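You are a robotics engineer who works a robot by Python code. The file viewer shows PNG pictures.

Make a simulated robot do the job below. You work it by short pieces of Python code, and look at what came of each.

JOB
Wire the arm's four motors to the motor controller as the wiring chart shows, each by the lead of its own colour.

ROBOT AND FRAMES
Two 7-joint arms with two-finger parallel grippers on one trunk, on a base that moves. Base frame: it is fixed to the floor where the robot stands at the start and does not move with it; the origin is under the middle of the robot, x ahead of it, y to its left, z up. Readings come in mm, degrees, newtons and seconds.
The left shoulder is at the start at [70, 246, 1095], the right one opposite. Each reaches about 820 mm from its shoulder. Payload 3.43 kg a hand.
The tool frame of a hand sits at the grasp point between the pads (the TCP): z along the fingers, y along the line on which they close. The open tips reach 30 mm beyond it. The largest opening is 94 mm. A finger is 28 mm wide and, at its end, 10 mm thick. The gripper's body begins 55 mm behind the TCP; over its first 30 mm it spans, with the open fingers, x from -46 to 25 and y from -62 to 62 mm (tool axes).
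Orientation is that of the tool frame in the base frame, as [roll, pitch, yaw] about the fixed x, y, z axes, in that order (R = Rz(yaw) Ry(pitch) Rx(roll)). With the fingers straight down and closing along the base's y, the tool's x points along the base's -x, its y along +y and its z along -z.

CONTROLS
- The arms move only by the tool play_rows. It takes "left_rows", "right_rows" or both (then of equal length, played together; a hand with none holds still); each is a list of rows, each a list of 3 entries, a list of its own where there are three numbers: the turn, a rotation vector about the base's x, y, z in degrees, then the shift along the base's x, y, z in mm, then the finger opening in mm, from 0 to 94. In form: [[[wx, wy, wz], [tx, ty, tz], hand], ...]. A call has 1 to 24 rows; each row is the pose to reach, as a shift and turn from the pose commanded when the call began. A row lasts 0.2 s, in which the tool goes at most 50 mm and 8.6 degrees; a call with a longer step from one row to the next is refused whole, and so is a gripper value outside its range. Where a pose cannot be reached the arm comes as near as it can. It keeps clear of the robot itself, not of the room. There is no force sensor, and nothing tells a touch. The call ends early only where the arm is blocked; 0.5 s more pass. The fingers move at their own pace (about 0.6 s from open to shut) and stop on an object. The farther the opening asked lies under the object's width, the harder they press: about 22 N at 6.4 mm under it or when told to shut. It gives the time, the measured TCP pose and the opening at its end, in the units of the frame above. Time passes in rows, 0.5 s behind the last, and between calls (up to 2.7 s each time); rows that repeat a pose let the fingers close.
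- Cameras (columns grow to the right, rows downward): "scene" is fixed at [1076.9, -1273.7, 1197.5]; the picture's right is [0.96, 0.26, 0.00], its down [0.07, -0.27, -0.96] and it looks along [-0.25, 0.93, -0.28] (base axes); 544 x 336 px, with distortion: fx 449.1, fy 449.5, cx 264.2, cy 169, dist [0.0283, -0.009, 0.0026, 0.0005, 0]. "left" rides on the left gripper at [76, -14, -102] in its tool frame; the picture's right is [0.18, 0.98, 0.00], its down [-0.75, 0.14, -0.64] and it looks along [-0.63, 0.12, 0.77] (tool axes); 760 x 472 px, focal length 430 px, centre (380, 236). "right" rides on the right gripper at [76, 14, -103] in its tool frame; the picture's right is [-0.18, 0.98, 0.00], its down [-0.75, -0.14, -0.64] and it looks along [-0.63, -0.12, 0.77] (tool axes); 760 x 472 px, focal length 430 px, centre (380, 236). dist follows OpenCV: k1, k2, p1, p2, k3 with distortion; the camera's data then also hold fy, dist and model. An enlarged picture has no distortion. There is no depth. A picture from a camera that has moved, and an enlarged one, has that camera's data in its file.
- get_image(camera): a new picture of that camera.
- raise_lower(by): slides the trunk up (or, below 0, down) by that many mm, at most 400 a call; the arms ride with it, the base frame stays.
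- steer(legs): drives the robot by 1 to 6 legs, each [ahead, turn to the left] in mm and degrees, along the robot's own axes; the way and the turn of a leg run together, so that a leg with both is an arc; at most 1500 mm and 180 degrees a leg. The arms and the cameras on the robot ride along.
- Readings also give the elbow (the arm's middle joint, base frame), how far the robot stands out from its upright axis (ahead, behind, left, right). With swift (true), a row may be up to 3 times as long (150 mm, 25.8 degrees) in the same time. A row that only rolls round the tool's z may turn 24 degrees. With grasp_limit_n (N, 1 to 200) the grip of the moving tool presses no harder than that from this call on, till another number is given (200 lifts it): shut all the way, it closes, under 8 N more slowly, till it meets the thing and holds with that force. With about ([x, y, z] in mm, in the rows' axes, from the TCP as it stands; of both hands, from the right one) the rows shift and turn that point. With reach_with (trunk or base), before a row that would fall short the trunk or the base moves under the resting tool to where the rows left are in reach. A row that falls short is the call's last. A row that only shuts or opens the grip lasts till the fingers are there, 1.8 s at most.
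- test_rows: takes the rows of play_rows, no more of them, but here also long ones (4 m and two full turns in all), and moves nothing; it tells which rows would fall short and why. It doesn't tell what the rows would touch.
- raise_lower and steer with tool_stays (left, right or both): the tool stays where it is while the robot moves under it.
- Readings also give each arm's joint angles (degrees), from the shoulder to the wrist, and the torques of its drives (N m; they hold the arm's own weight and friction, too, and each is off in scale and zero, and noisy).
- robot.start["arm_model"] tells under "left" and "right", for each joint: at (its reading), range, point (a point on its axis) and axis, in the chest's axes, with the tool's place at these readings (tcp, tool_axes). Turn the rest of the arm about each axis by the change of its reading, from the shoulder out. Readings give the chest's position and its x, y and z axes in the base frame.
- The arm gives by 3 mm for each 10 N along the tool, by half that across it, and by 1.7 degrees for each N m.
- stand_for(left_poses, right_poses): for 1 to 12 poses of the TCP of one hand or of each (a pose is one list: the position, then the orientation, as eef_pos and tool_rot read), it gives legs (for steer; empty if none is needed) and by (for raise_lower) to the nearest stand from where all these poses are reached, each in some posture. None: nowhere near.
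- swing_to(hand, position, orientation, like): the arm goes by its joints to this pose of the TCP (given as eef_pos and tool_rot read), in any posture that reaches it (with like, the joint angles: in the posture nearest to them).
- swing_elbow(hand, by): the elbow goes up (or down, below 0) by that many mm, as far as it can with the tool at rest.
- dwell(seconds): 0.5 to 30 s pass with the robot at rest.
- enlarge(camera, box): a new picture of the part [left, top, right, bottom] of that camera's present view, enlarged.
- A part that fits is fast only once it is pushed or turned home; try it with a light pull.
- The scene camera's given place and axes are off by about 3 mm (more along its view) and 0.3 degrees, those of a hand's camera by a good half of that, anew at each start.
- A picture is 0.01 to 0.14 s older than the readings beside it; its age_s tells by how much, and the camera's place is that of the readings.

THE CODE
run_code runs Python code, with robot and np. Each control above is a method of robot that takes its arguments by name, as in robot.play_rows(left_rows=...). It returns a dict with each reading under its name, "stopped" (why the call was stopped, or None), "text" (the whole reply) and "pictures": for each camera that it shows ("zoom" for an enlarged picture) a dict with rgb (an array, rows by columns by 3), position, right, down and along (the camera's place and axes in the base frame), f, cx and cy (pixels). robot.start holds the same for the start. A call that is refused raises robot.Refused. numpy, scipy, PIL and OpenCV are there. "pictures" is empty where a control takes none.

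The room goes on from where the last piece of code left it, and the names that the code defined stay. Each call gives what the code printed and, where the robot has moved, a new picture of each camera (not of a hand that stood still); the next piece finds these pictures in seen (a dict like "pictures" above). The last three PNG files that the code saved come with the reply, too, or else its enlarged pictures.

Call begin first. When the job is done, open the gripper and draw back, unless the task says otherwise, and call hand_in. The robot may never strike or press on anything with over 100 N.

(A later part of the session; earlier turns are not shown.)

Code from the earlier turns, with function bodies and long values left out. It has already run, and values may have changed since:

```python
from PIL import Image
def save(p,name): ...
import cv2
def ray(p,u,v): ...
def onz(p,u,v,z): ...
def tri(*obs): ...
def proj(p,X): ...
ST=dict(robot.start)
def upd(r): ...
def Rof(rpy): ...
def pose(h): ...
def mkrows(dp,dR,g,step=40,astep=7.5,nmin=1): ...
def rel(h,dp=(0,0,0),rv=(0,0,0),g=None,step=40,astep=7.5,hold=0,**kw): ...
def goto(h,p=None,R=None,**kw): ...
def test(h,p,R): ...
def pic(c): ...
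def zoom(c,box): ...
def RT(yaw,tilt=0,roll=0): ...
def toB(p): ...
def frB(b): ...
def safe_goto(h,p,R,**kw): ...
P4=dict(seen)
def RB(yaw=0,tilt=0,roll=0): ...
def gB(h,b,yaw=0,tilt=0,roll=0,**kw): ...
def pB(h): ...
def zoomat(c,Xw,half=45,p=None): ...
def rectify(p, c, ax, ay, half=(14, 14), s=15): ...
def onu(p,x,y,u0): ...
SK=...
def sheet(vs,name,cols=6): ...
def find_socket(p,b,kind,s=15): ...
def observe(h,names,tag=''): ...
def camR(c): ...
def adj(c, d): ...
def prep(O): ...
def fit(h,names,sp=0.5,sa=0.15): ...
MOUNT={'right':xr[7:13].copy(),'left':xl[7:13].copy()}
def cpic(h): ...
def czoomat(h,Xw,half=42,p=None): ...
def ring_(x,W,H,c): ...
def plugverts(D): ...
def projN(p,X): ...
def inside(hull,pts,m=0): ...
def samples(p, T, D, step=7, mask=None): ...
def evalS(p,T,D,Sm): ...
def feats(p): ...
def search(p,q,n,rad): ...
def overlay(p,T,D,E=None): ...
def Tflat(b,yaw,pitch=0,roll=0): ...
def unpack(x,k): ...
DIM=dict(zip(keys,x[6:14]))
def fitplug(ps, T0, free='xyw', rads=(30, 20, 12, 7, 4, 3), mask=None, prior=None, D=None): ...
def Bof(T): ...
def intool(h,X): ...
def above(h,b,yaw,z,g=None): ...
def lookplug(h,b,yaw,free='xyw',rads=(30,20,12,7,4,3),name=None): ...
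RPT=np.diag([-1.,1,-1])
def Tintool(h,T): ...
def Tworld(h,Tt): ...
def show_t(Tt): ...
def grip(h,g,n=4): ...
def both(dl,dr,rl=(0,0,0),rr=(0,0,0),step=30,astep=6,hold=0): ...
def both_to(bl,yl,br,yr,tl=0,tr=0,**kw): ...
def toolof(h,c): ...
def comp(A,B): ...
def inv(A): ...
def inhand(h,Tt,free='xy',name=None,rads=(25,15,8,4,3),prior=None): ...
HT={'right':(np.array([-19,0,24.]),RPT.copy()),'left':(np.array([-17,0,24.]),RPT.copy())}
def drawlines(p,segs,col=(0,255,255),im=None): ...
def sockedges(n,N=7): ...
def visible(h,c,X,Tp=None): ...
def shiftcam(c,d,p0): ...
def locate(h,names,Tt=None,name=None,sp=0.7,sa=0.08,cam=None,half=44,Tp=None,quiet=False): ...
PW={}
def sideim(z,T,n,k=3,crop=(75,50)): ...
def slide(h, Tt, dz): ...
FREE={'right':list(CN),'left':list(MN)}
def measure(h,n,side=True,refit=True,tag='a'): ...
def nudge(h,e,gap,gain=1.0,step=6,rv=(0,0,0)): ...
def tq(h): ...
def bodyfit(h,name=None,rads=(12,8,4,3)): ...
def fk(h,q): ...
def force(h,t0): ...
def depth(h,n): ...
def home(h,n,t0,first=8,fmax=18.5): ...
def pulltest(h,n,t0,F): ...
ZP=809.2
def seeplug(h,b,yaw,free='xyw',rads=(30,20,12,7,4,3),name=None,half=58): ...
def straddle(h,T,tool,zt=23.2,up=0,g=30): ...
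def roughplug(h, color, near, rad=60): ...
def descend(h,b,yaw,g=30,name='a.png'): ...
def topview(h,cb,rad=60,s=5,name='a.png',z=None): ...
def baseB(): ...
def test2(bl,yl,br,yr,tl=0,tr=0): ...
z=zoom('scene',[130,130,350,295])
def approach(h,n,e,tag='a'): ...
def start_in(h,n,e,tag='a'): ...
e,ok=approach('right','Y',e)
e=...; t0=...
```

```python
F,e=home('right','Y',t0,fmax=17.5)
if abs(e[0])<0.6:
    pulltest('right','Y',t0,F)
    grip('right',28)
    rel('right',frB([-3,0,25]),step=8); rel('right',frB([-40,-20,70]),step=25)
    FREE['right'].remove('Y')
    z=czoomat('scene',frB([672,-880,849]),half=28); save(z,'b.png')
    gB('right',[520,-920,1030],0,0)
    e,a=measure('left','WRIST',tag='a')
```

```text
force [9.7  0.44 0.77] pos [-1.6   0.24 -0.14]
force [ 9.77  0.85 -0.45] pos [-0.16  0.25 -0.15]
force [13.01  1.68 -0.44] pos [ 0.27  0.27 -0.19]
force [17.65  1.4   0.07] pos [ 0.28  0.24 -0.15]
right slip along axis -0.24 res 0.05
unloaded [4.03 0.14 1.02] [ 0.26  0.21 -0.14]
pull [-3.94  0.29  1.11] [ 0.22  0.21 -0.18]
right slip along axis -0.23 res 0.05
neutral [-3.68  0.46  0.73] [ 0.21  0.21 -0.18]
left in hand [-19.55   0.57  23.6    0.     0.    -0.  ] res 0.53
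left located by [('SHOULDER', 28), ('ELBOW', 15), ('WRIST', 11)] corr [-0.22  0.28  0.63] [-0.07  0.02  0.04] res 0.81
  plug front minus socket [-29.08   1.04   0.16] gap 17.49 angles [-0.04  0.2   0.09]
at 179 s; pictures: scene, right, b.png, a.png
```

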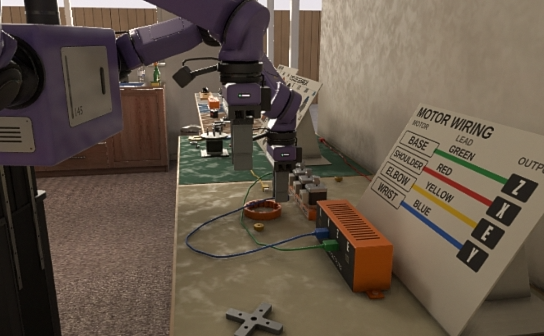

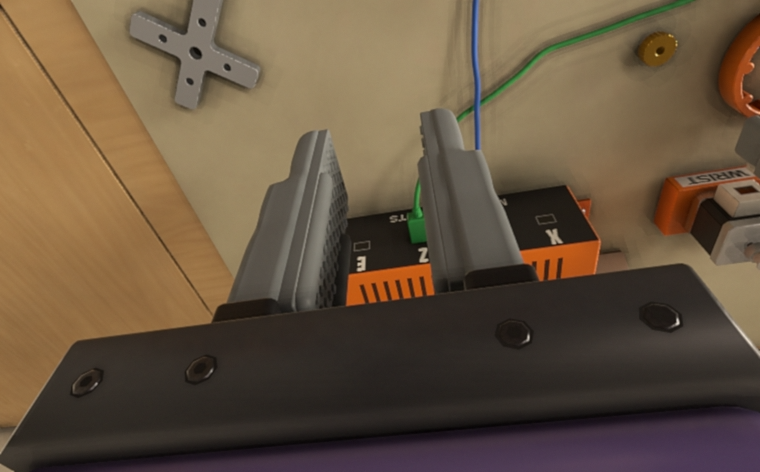

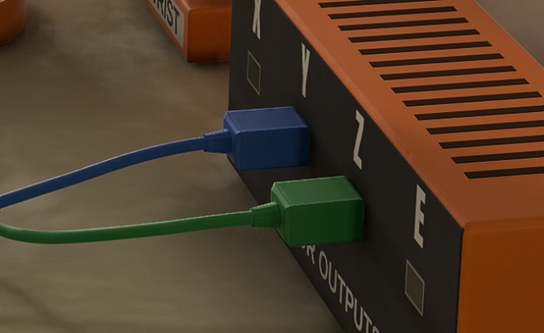

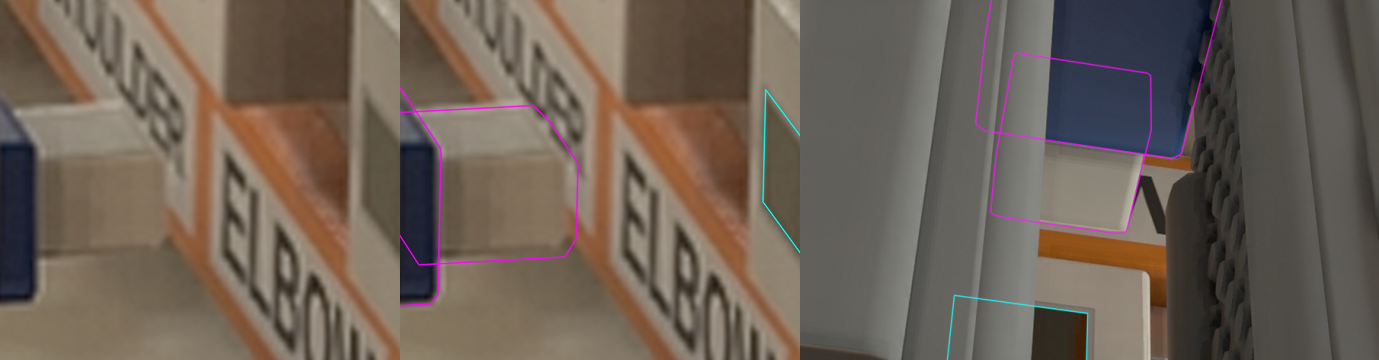

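```python
HT['left']=slide('left',HT['left'],-0.7)
e,a=measure('left','WRIST',side=False,refit=False)
nudge('left',e,3.2)
e,a=measure('left','WRIST',refit=False,tag='a')
```

```text
left located by [('SHOULDER', 28), ('ELBOW', 15), ('WRIST', 11)] corr [-0.22  0.28  0.63] [-0.06  0.02  0.04] res 0.81
  plug front minus socket [-29.68   0.94   0.86] gap 18.09 angles [-0.04  0.2   0.09]
  move [14.89 -0.94 -0.86]
left located by [('SHOULDER', 28), ('ELBOW', 28), ('WRIST', 7)] corr [ 0.1   0.32 -0.22] [-0.07  0.04  0.08] res 0.98
  plug front minus socket [-15.04  -0.59   0.52] gap 3.45 angles [-0.05  0.2   0.02]
at 181 s; pictures: scene, left, a.png
```

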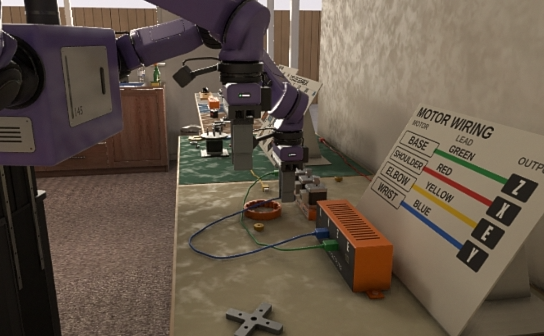

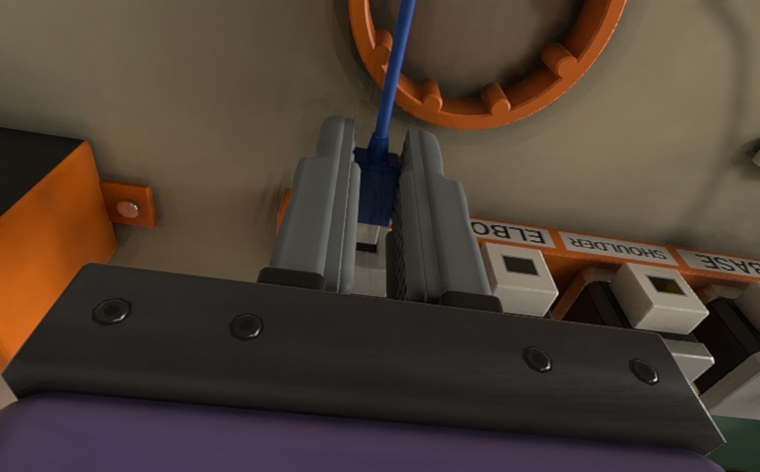

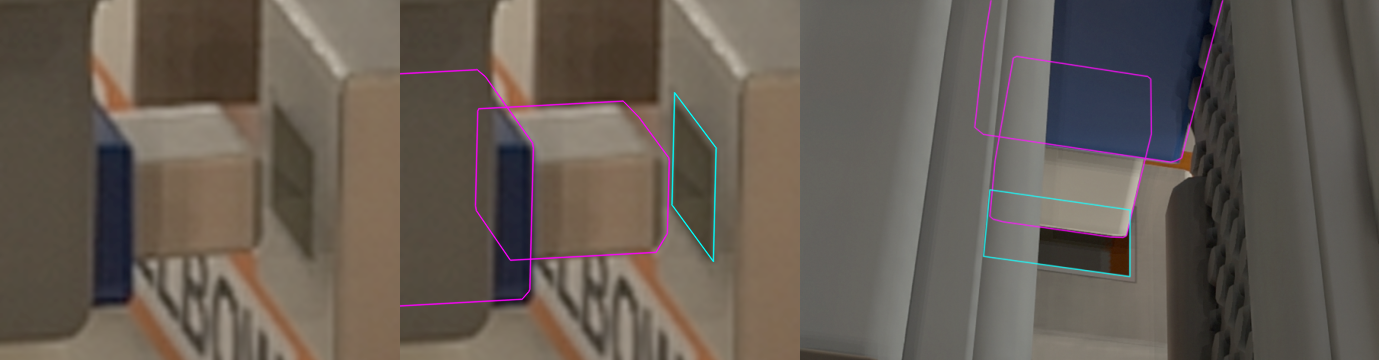

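```python
def finalalign(h,n,e):
    for i in range(4):
        nudge(h,e,1.3,gain=0.85); e,a=measure(h,n,side=False,refit=False)
        if abs(e[1])<0.5 and abs(e[2])<0.5: return e,True
    return e,False
e,ok=finalalign('left','WRIST',e)
if ok: t0,e=start_in('left','WRIST',e)
```

```text
move [ 2.15  0.5  -0.45]
left located by [('SHOULDER', 28), ('ELBOW', 28), ('WRIST', 5)] corr [0.85 0.67 0.68] [-0.05  0.03  0.04] res 1.0
  plug front minus socket [-12.68   0.88  -0.02] gap 1.09 angles [0.02 0.17 0.1 ]
  move [-0.21 -0.75  0.02]
left located by [('SHOULDER', 28), ('ELBOW', 28), ('WRIST', 7)] corr [1.11 0.25 0.4 ] [-0.04  0.04  0.09] res 0.96
  plug front minus socket [-12.7   -0.21  -0.06] gap 1.11 angles [-0.03  0.19  0.02]
force [3.59 0.24 0.38]
left slip along axis 0.02 res 0.5
left located by [('SHOULDER', 28), ('ELBOW', 28)] corr [-0.51  0.1   1.15] [-0.11  0.03  0.06] res 0.97
  plug front minus socket [-8.26 -0.46  0.  ] gap -3.34 angles [-0.07  0.34  0.07]
at 183 s; pictures: scene, left, a.png
```

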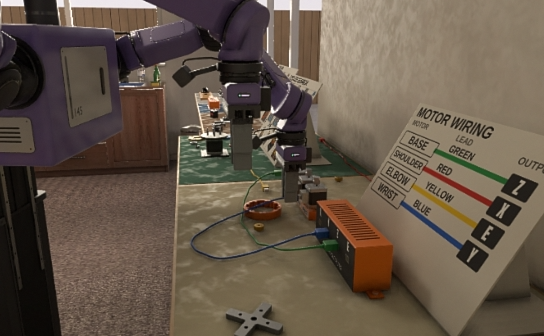

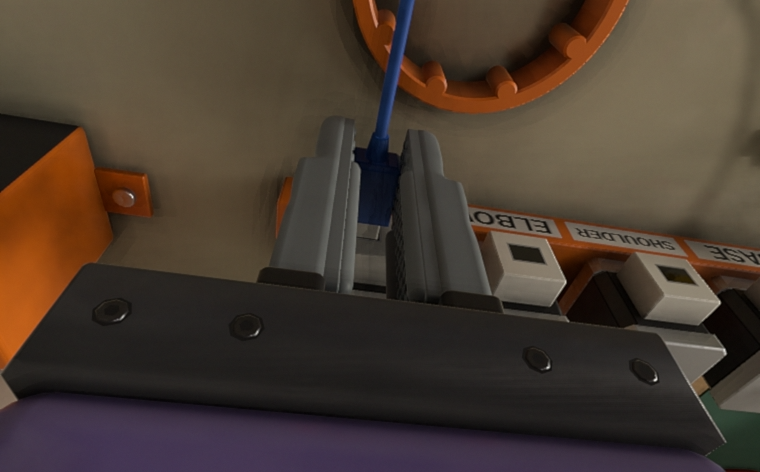

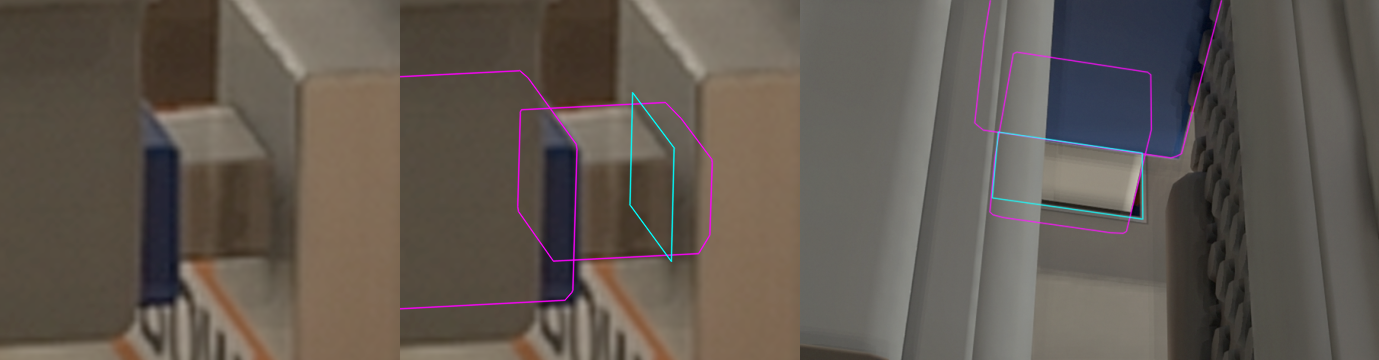

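```python
F,e=home('left','WRIST',t0,first=9,fmax=17.5)
e2,a=measure('left','WRIST',refit=False,tag='a')
if abs(e[0])<0.7:
    pulltest('left','WRIST',t0,F)
    grip('left',28)
    rel('left',frB([-3,0,25]),step=8); rel('left',frB([-40,20,70]),step=25)
    FREE['left'].remove('WRIST')
    gB('left',[560,-420,1000],0,0)
    z=czoomat('scene',frB([672,-600,849]),half=28); save(z,'b.png')
```

```text
force [11.74 -2.06 -0.56] pos [-4.4  -0.61  0.32]
force [ 9.74 -2.01 -0.49] pos [-0.25 -0.48  0.19]
force [13.35 -2.53  0.1 ] pos [-0.42 -0.61  0.44]
force [15.48 -3.52  0.3 ] pos [-0.38 -0.63  0.47]
force [18.41 -2.8   0.48] pos [ 0.02 -0.4   0.  ]
left slip along axis 0.08 res 0.04
left located by [('SHOULDER', 28), ('ELBOW', 28)] corr [-1.18  0.48  0.07] [-0.05  0.05 -0.01] res 0.97
  plug front minus socket [ 0.02 -0.4   0.  ] gap -11.61 angles [-0.1   1.23  0.27]
unloaded [ 7.23 -2.13 -0.91] [-0.14 -0.48  0.16]
pull [-1.09  0.39  0.97] [-0.36 -0.53  0.31]
left slip along axis 0.03 res 0.04
neutral [-1.97  0.5   0.72] [-0.37 -0.52  0.29]
at 195 s; pictures: scene, left, a.png, b.png
```

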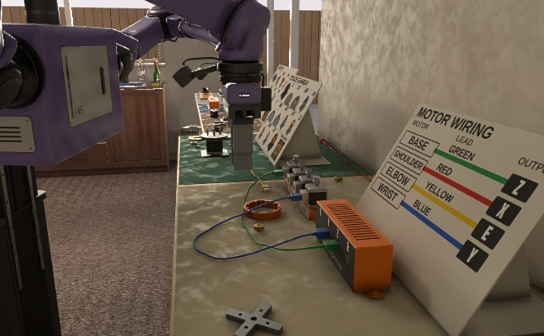

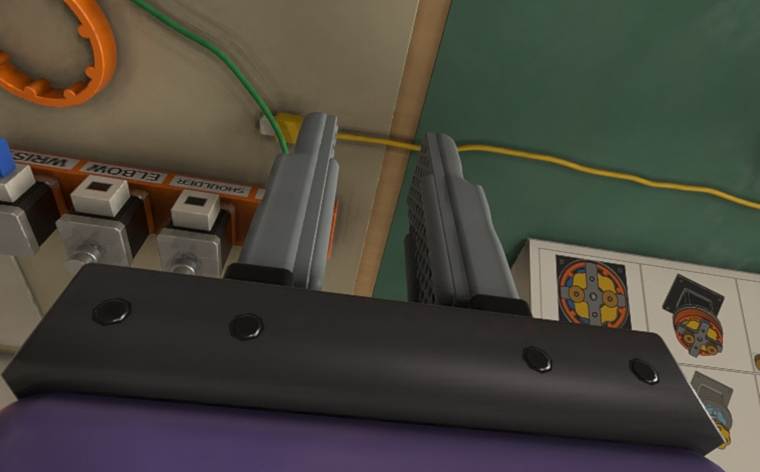

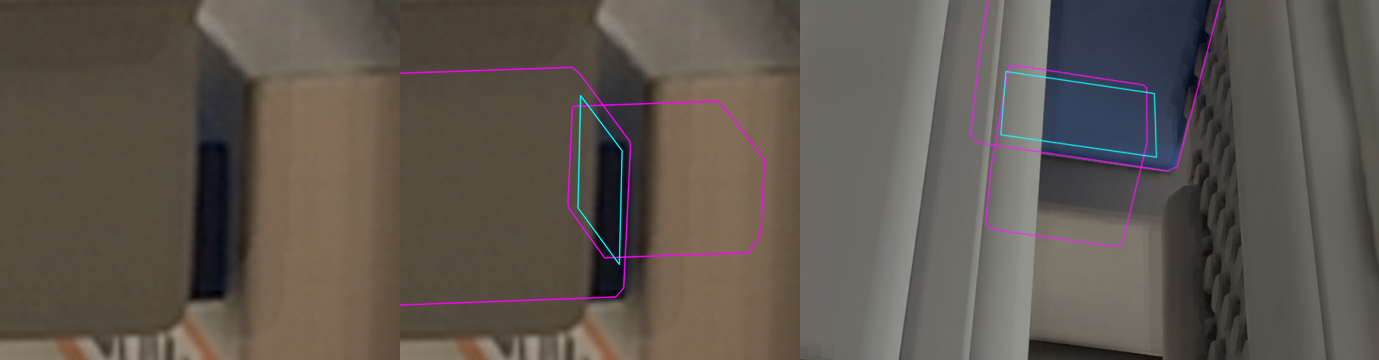

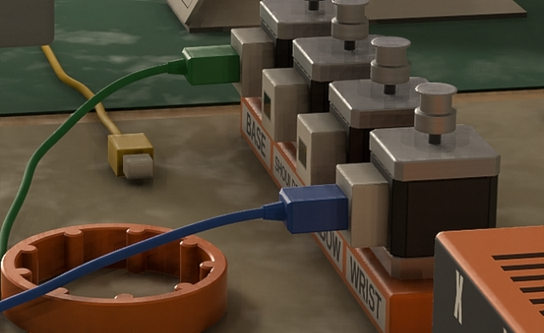

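```python
def Brob(fwd,left,z):
    u,v,hd=baseB(); a=np.radians(hd); return [u+fwd*np.cos(a)-left*np.sin(a),v+fwd*np.sin(a)+left*np.cos(a),z]
hd=baseB()[2]
gB('left',Brob(400,190,1080),hd,0); gB('right',Brob(400,-190,1080),hd,0)
def drive(u,v,hd_final,back=0):
    legs=[]; u0,v0,hd=baseB()
    if back: legs.append([-back,0]); u0-=back*np.cos(np.radians(hd)); v0-=back*np.sin(np.radians(hd))
    a=np.degrees(np.arctan2(v-v0,u-u0)); d=np.hypot(u-u0,v-v0)
    w=lambda x:float((x+180)%360-180)
    legs+=[[0,w(a-hd)],[float(d),0],[0,w(hd_final-a)]]
    r=upd(robot.steer(legs=legs)); print(legs,baseB(),ST['stands out']); return r
r=drive(70,-260,0,back=60)
print(pB('left'),pB('right'))
```

```text
[[-60, 0], [0, 102.32599775734678], [316.8691683333253, 0], [0, -88.22599775734678]] [  69.37 -266.04    1.1 ] [457.0, 272.0, 524.0, 496.0]
(array([ 465.27,  -65.13, 1081.2 ]), array([ 0.9, -0.2,  0.2])) (array([ 470.58, -444.63, 1081.4 ]), array([ 1. ,  0.2, -0.1]))
at 208 s; pictures: scene, right, left
```

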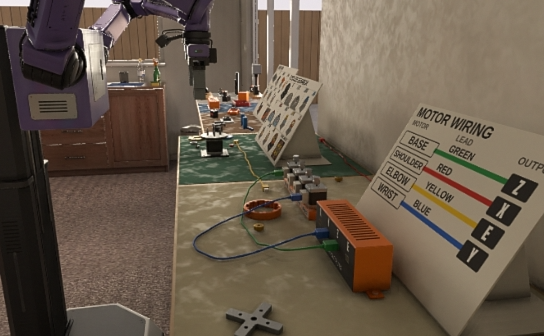

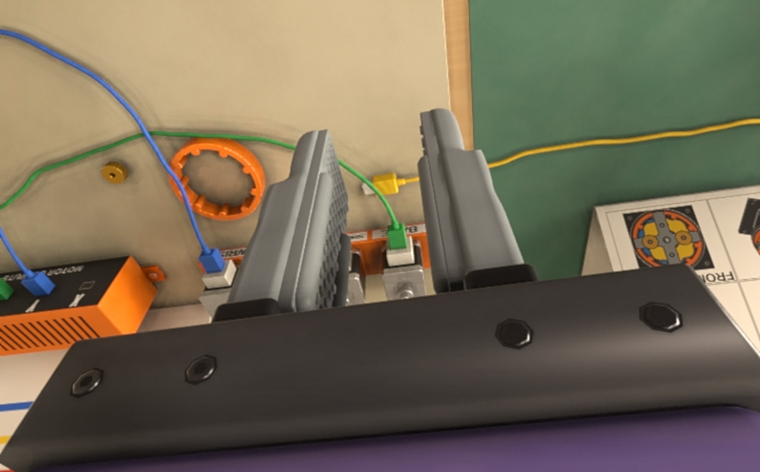

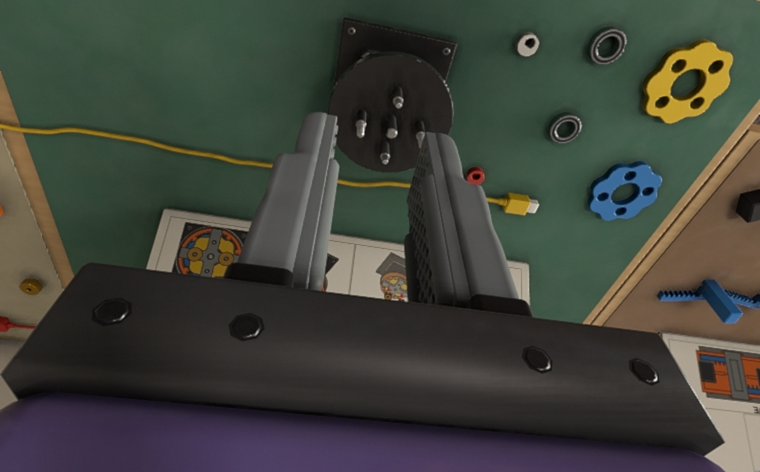

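```python
c=cpic('left')
print('yelL front',toB(onz(c,528,206,ZP+6)),'red part',toB(onz(c,475,176,810)))
X,e=tri((c,392,132),(adj(P4['left'],MOUNT['left']),641,146)); print('gearbox centre pin top',toB(X),e)
X,e=tri((c,385,159),(adj(P4['left'],MOUNT['left']),627,162)); print('gearbox rear pin top',toB(X),e)
gB('left',[600,60,1000],60,0,g=40)
gB('left',[623,105,900],90,0)
topview('left',[623,125])
```

```text
yelL front [620.2  130.69 815.2 ] red part [599.01  65.03 810.  ]
gearbox centre pin top [527.88 -39.71 893.16] [0.99 0.99]
gearbox rear pin top [550.39 -40.2  893.55] [1.19 1.19]
at 212 s; pictures: scene, left, a.png
```

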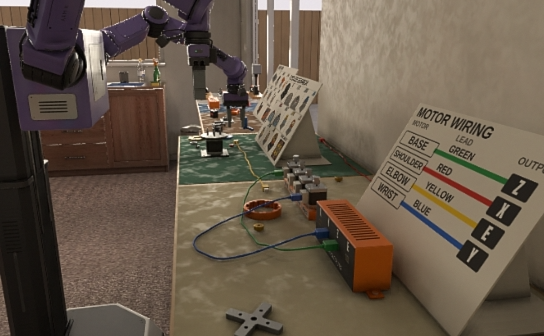

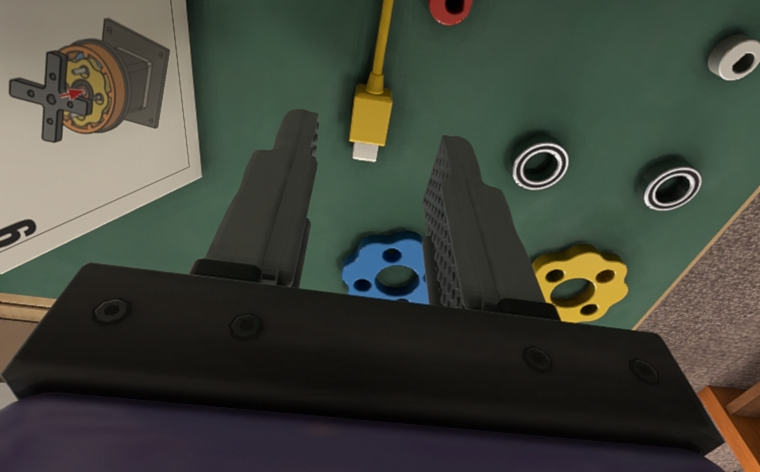

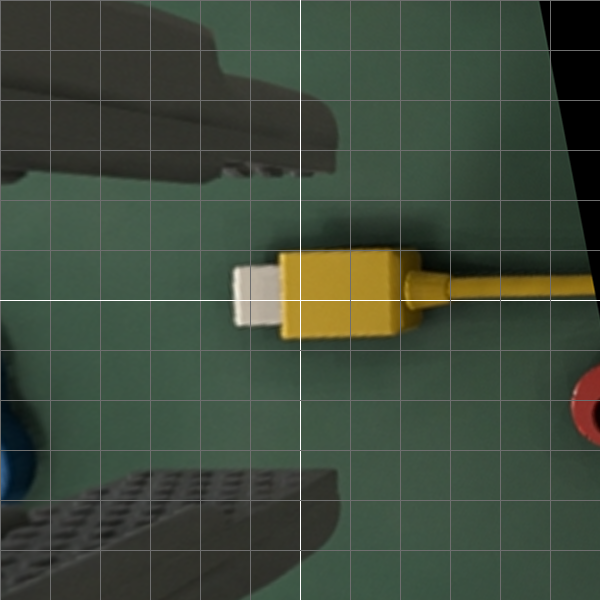

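```python
TL,tool=descend('left',[624,129],91.5)
Tt=comp(inv(tool),TL)
if abs(Tt[0][0]+19.5)<1.6 and abs(Tt[0][1])<2.5:
    grip('left',0); print(ST['left_grip_width'])
    rel('left',frB([0,0,15]),step=6)
    HT['left']=inhand('left',(np.array([-19.3,0.5,23.0]),RPT.copy()),'xy',rads=(15,8,4,3),name='a.png')
    gB('left',[626,150,900],90,0,step=12)
    gB('left',[626,190,1000],90,0,step=15)
```

```text
left plug [623.91 128.61 809.2   91.84   0.     0.  ] in tool [-22.89   0.53  90.3    0.13  -0.2    1.78] res 0.08
left plug [625.12 129.47 809.2   91.71   0.     0.  ] in tool [-21.66   0.77  36.61  -0.07   0.06  -0.07] res 0.49
left plug [624.87 129.19 809.2   91.68   0.     0.  ] in tool [-19.04  -0.06  22.97  -0.07  -0.01  -0.13] res 0.52
(array([624.51, 110.97, 831.9 ]), array([91.9, -0.1, -0. ]))
16.1
left in hand [-18.97   0.29  23.     0.     0.     0.  ] res 0.13
at 221 s; pictures: scene, left, a.png
```

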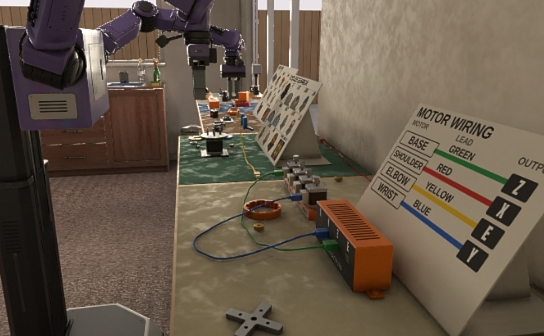

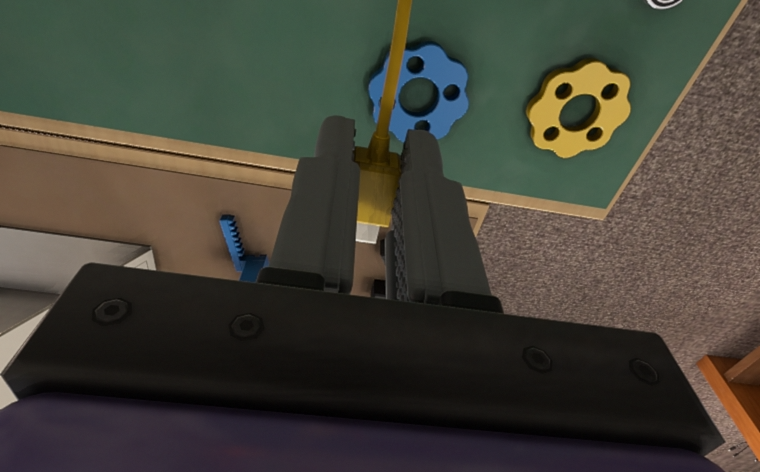

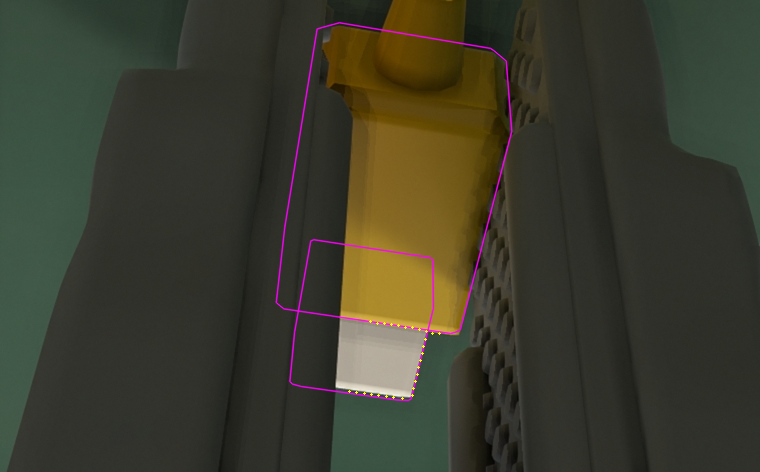

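```python
rel('left',frB([0,-4,-6]),step=6)
cs=cpic('scene'); print(toB(onz(cs,256,173,ZP)))
gB('right',[570,-400,1000],-50,0,g=40)
gB('right',[628,-345,910],-90,0)
topview('right',[628,-365])
```

```text
[ 634.73 -319.81  809.2 ]
at 226 s; pictures: scene, right, left, a.png
```

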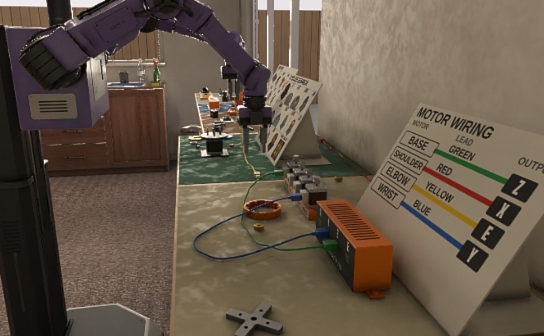

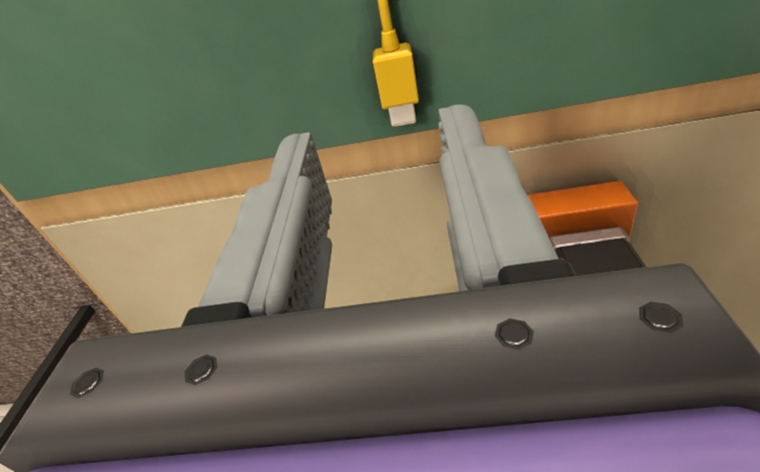

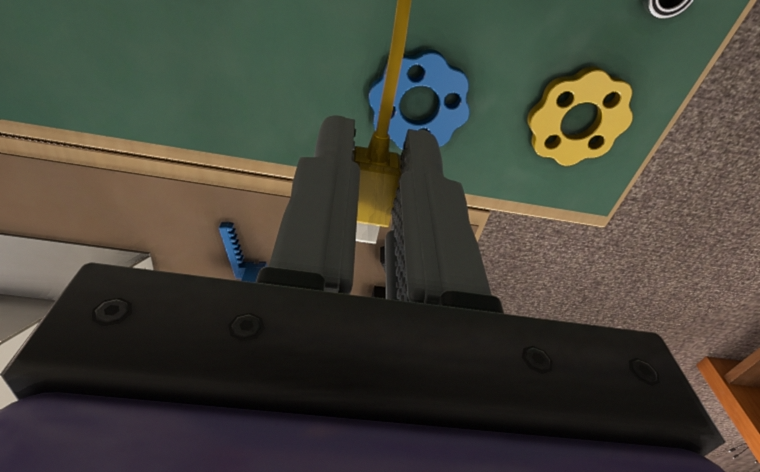

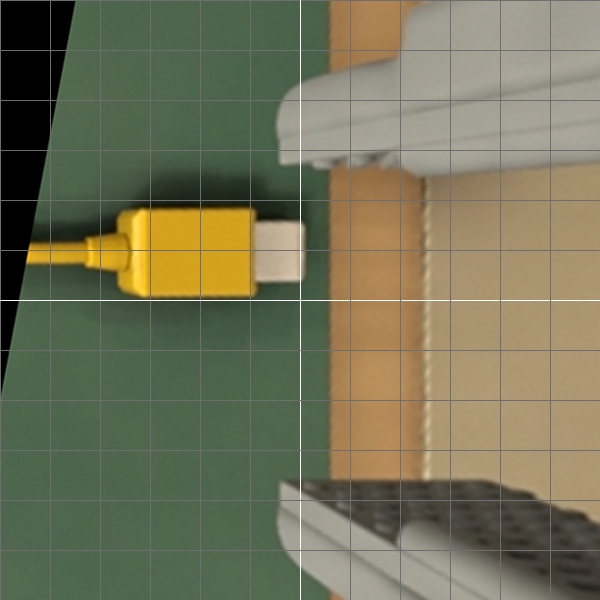

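```python
TR,tool=descend('right',[637.6,-356],-89.5)
Tt=comp(inv(tool),TR)
if abs(Tt[0][0]+19.5)<1.6 and abs(Tt[0][1])<2.5:
    grip('right',0); print(ST['right_grip_width'])
    rel('right',frB([0,5,15]),step=6)
    HT['right']=inhand('right',(np.array([Tt[0][0],0.3,Tt[0][2]-0.4]),RPT.copy()),'xy',rads=(15,8,4,3),name='b.png')
```

```text
right plug [ 637.61 -355.83  809.2   -89.54    0.      0.  ] in tool [-10.93   7.66 100.53   0.05   0.24   0.52] res 0.51
right plug [ 637.85 -355.11  809.2   -89.48    0.      0.  ] in tool [-17.24   0.79  33.95   0.25  -0.29   0.06] res 0.44
right plug [ 636.89 -354.84  809.2   -89.5     0.      0.  ] in tool [-20.46   0.32  24.38  -0.18   0.45   0.14] res 0.49
(array([ 635.97, -334.85,  833.  ]), array([-89.5,   0.4,   0.3]))
16.0
right in hand [-20.65   0.7   23.98   0.     0.     0.  ] res 0.44
at 230 s; pictures: scene, right, a.png, b.png
```

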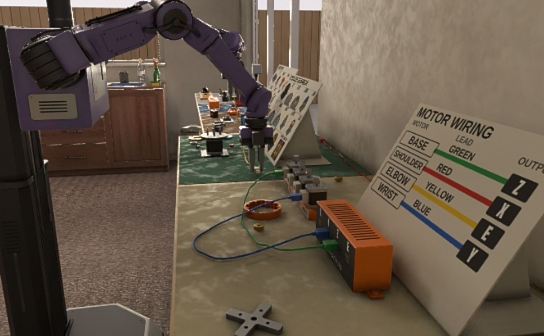

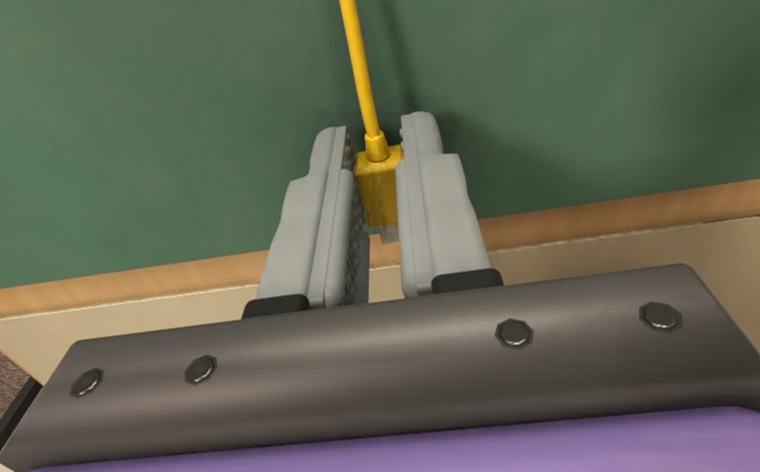

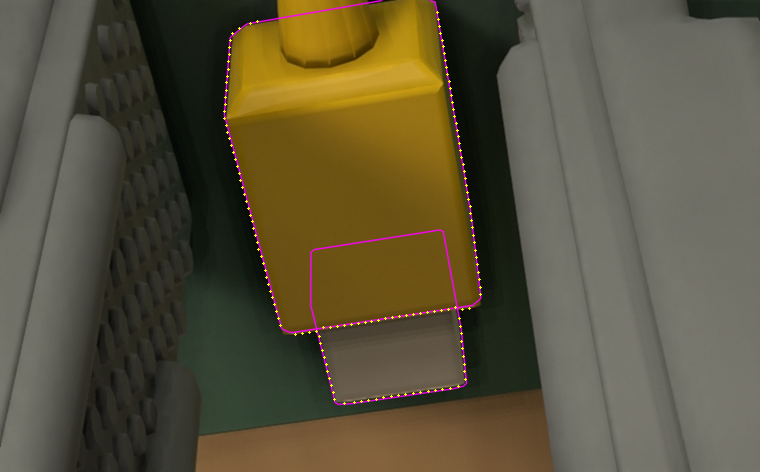

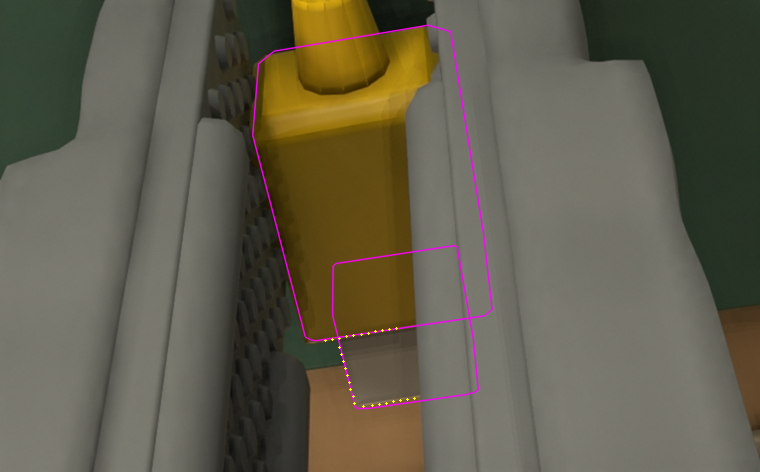

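```python
both_to([620,160,1080],90,[630,-340,1060],-90,step=25)
both_to([560,30,1150],45,[560,-390,1150],-45,step=25)
both_to([500,-75,1150],0,[500,-455,1150],0,step=25,hold=2)
print(ST['left_grip_width'],ST['right_grip_width'])
```

```text
(array([ 619.79,  160.72, 1078.4 ]), array([89.6, -0.2,  0.3])) (array([ 628.12, -340.34, 1060.4 ]), array([-89.5,   0.3,  -0.2]))
(array([ 560.7,   29.5, 1149.6]), array([45.3,  0.4, -0.2])) (array([ 563.08, -390.12, 1149.7 ]), array([-45.4,  -0.3,   0.1]))
(array([ 499.52,  -74.49, 1151.1 ]), array([-0.2, -0.4,  0.3])) (array([ 499.7 , -454.35, 1150.1 ]), array([0.2, 0.1, 0.1]))
16.1 16.1
at 237 s; pictures: scene, right, left
```

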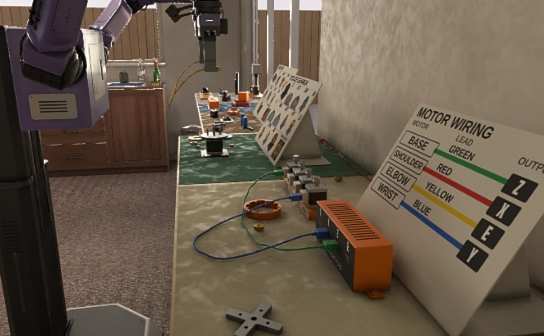

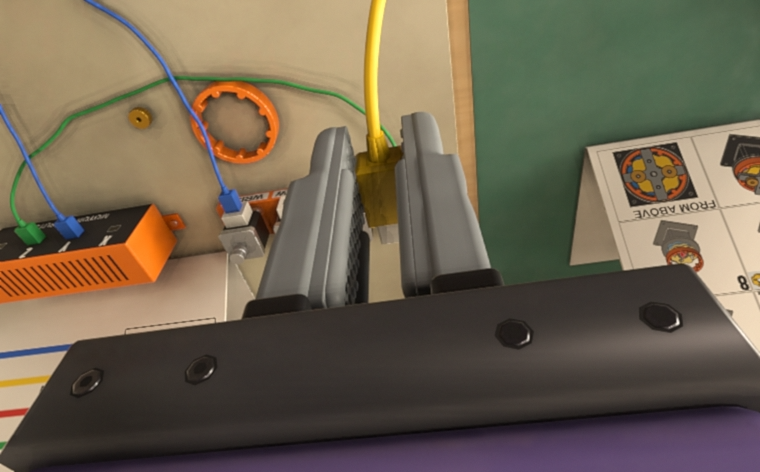

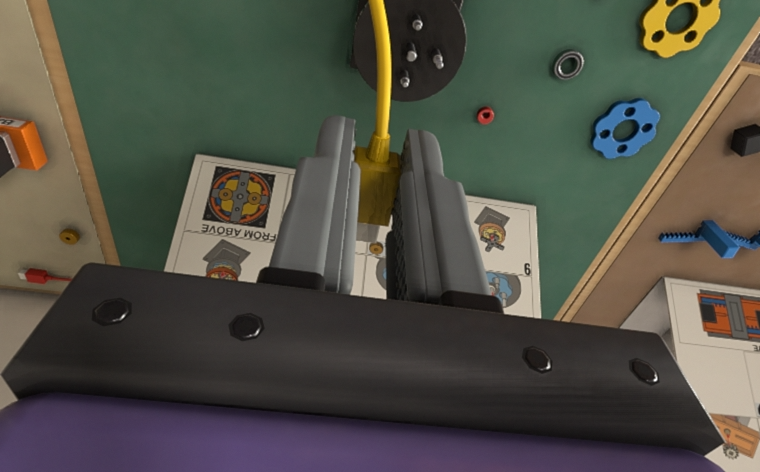

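```python
r=drive(115,-680,-3)
print(pB('left'),pB('right'),ST['left_grip_width'],ST['right_grip_width'],ST['chest position'])
print(test2([685,-593.4,872],0,[685,-969.4,872],0))
```

```text
[[0, -84.80912219981496], [416.4668202288102, 0], [0, 80.70912219981494]] [ 112.93 -679.93   -2.1 ] [492.0, 272.0, 498.0, 502.0]
(array([ 556.9 , -515.78, 1151.4 ]), array([-3.6, -0.1, -0.1])) (array([ 533.53, -893.38, 1149.8 ]), array([-3.3,  0.2,  0.1])) 16.1 16.1 [389.5, -565.6, 1144.1]
every row is in reach
at 247 s; pictures: scene, right, left
```

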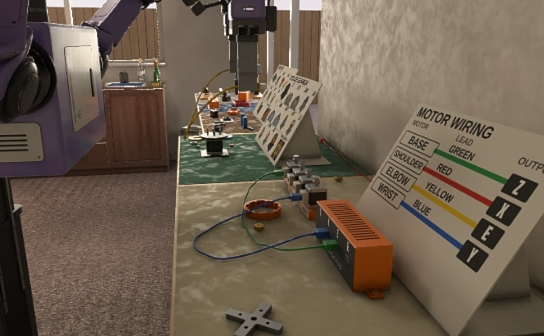

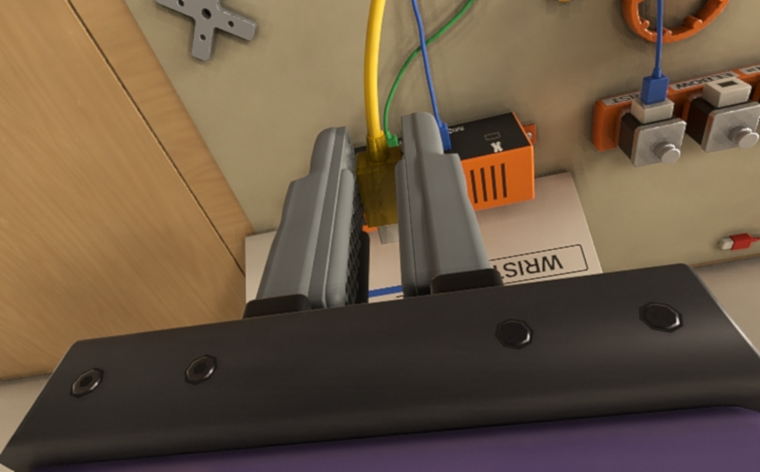

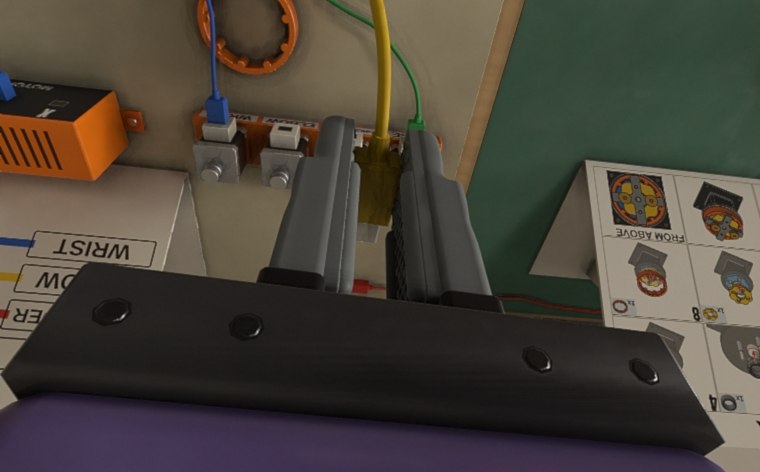

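```python
both_to([595,-593.4,1030],0,[595,-969.4,1030],0,step=25,hold=2)
both_to([610,-593.4,950],0,[610,-969.4,950],0,step=15,hold=1)
z=zoom('scene',[130,130,350,295]); save(z,'b.png')
both_to([640,-593.4,873],0,[642,-969.4,872.5],0,step=10,hold=2)
z=zoom('scene',[130,130,350,295]); save(z,'c.png')
e,a=measure('right','E',tag='a')
```

```text
(array([ 595.2 , -591.24, 1030.6 ]), array([-0.3, -0. , -0.1])) (array([ 594.03, -967.83, 1030.  ]), array([-0.2,  0.1,  0. ]))
(array([ 609.5 , -593.93,  948.9 ]), array([ 0.3, -0. , -0.1])) (array([ 610.49, -969.21,  950.2 ]), array([ 0.3, -0.1, -0.1]))
(array([ 640.32, -593.85,  872.2 ]), array([-0.2, -0.1,  0.4])) (array([ 641.99, -969.34,  874.1 ]), array([-0.3,  0.3,  0. ]))
right in hand [-20.63   0.33  23.98   0.     0.     0.  ] res 0.29
right located by [('E', 11)] corr [-0.09 -0.89  0.11] [-0.   -0.   -0.01] res 0.05
  plug front minus socket [-27.33  -0.19   1.11] gap 15.74 angles [-0.3  -0.31 -0.09]
at 255 s; pictures: scene, right, left, b.png, c.png, a.png
```

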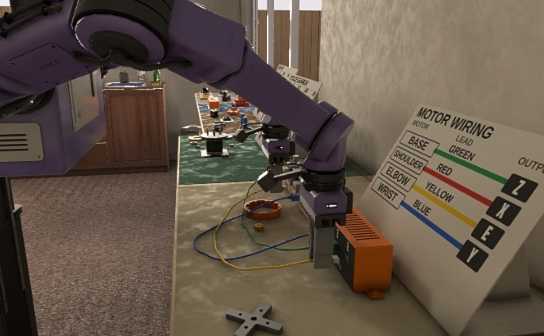

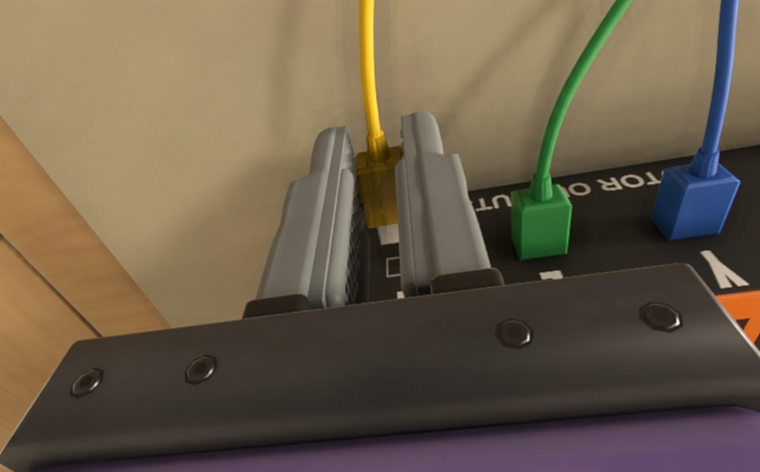

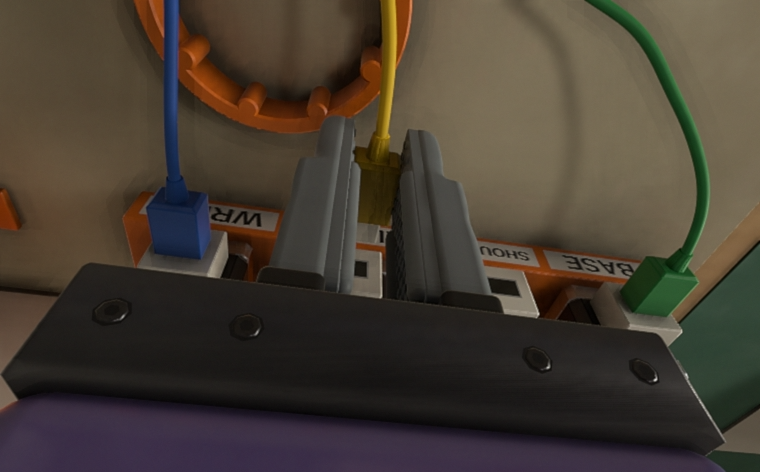

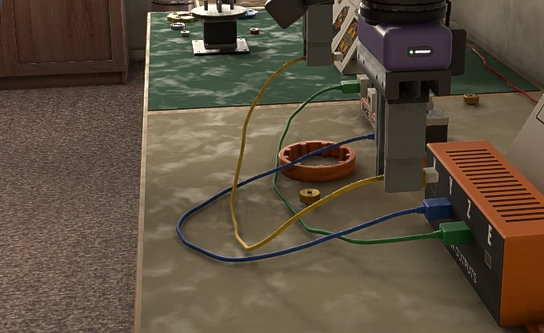

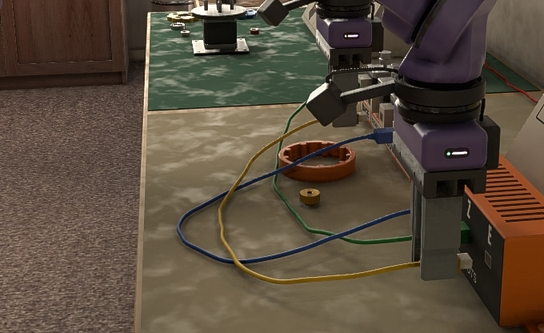

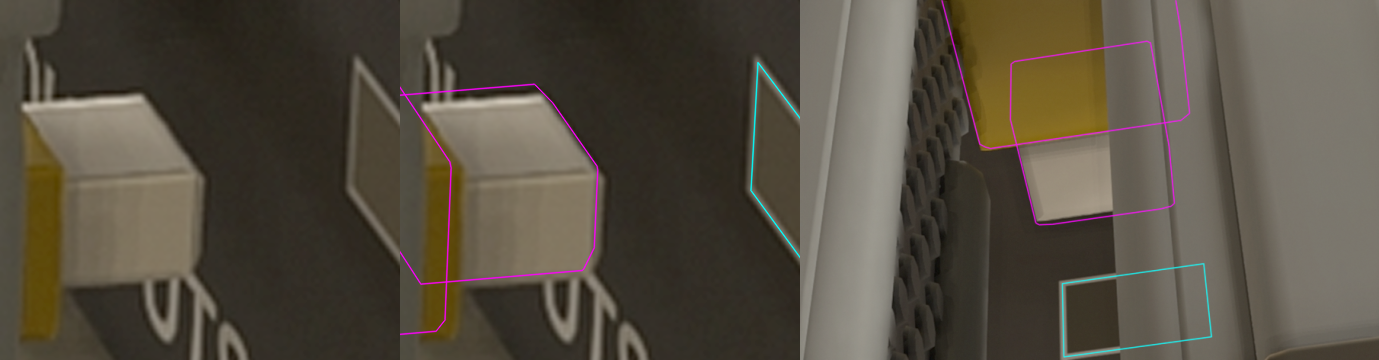

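```python
def sidefit(T,n,name=None):
    z=czoomat('scene',(frB(SK[n])+T[0])/2,half=28); k=3
    big={**z,'rgb':cv2.resize(z['rgb'],None,fx=k,fy=k,interpolation=cv2.INTER_CUBIC),'f':z['f']*k,'cx':z['cx']*k,'cy':z['cy']*k}
    T2,m,ims=fitplug([big],T,'xz',(12,8,6,5),mask=lambda part,X: part==1 and X[0]>3)
    u,v=proj(big,T2[0]+T2[1][:,0]*8).astype(int)
    if name: Image.fromarray(cv2.resize(ims[0][v-130:v+130,u-200:u+200],None,fx=2,fy=2)).save(name)
    e=Bof(T2)[:3]-SK[n]; print('  side fit',e,'gap',round(-e[0]-DIM['l'],2),'res',round(m,2)); return e
es=sidefit(PW['right'],'E','b.png')
nudge('right',es,4)
e,a=measure('right','E',tag='a',refit=False); es=sidefit(PW['right'],'E','c.png')
```

```text
side fit [-26.78  -0.2    0.42] gap 15.19 res 0.51
  move [11.19  0.2  -0.42]
right located by [('E', 7)] corr [-0.05 -0.96  0.17] [-0. -0. -0.] res 0.03
  plug front minus socket [-15.75  -0.3    0.02] gap 4.16 angles [-0.44 -0.22 -0.07]
  side fit [-16.22  -0.3    0.26] gap 4.63 res 0.53
at 256 s; pictures: scene, right, b.png, a.png, c.png
```

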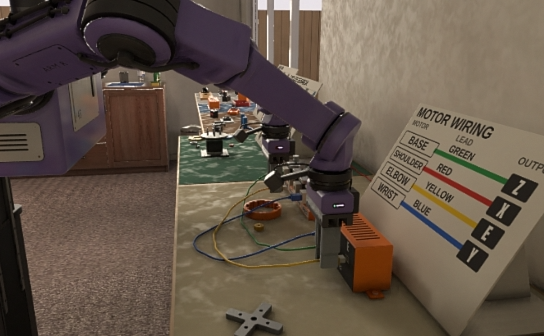

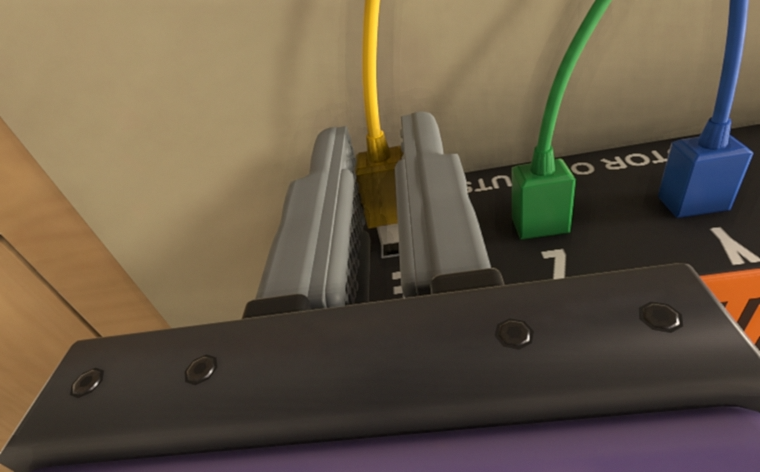

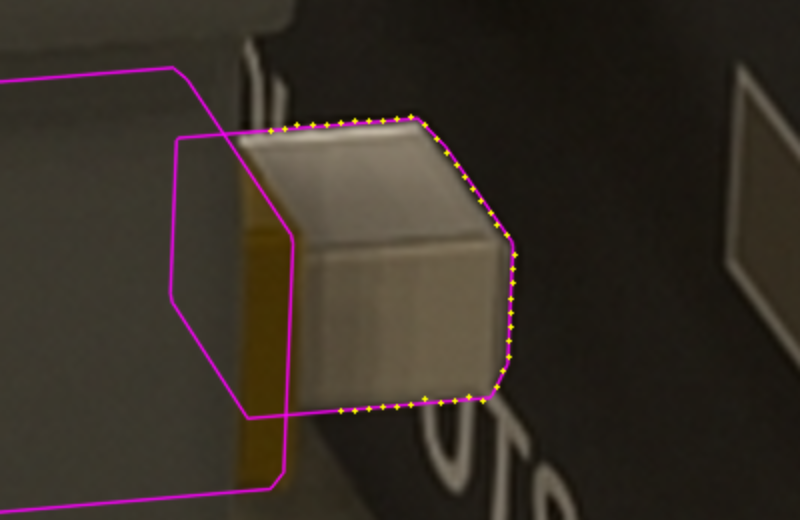

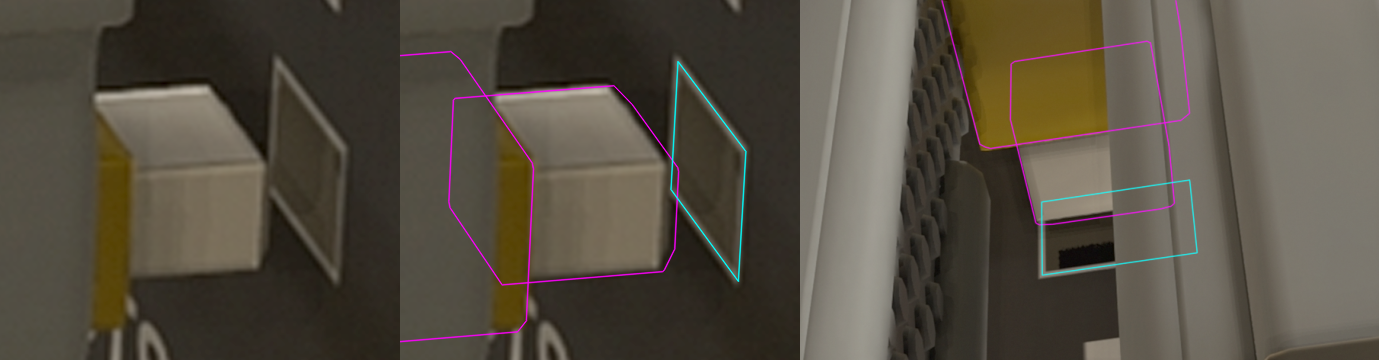

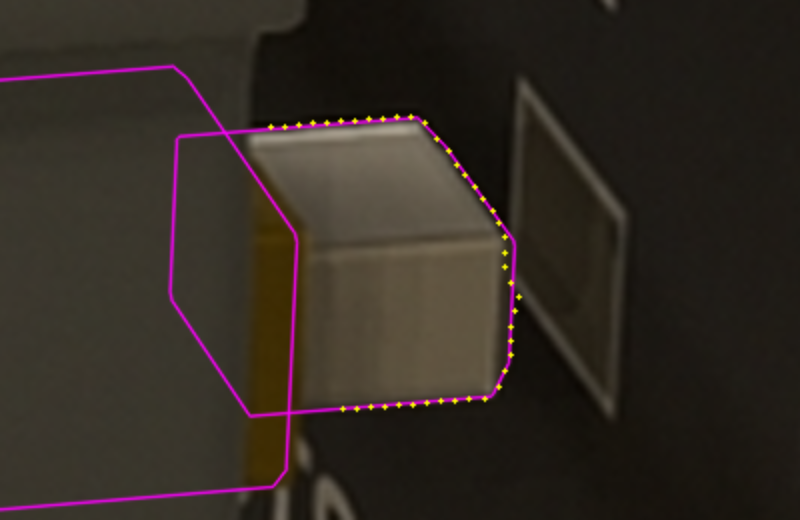

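```python
nudge('right',es,2.0,gain=0.8)
e,a=measure('right','E',tag='a',refit=False); es=sidefit(PW['right'],'E','c.png')
if abs(es[1])<0.6 and abs(es[2])<0.6:
    t0=tq('right'); p_before=pose('right')[0]
    rel('right',frB([7.5,-es[1]*.6,-es[2]*.6]),step=2,hold=1); print('force',force('right',t0),toB(pose('right')[0]-p_before)); bodyfit('right')
    z=czoomat('scene',frB(SK['E']),half=28); save(z,'b.png')
```

```text
move [ 2.63  0.24 -0.21]
right located by [('E', 9)] corr [ 0.65 -0.72  0.39] [ 0. -0. -0.] res 0.22
  plug front minus socket [-12.56   0.36   0.1 ] gap 0.97 angles [-0.23 -0.26 -0.08]
  side fit [-12.85   0.36   0.14] gap 1.26 res 0.91
force [ 3.92  0.41 -1.15] [ 6.16 -0.99 -0.3 ]
right slip along axis -0.06 res 0.06
at 258 s; pictures: scene, right, a.png, c.png, b.png
```

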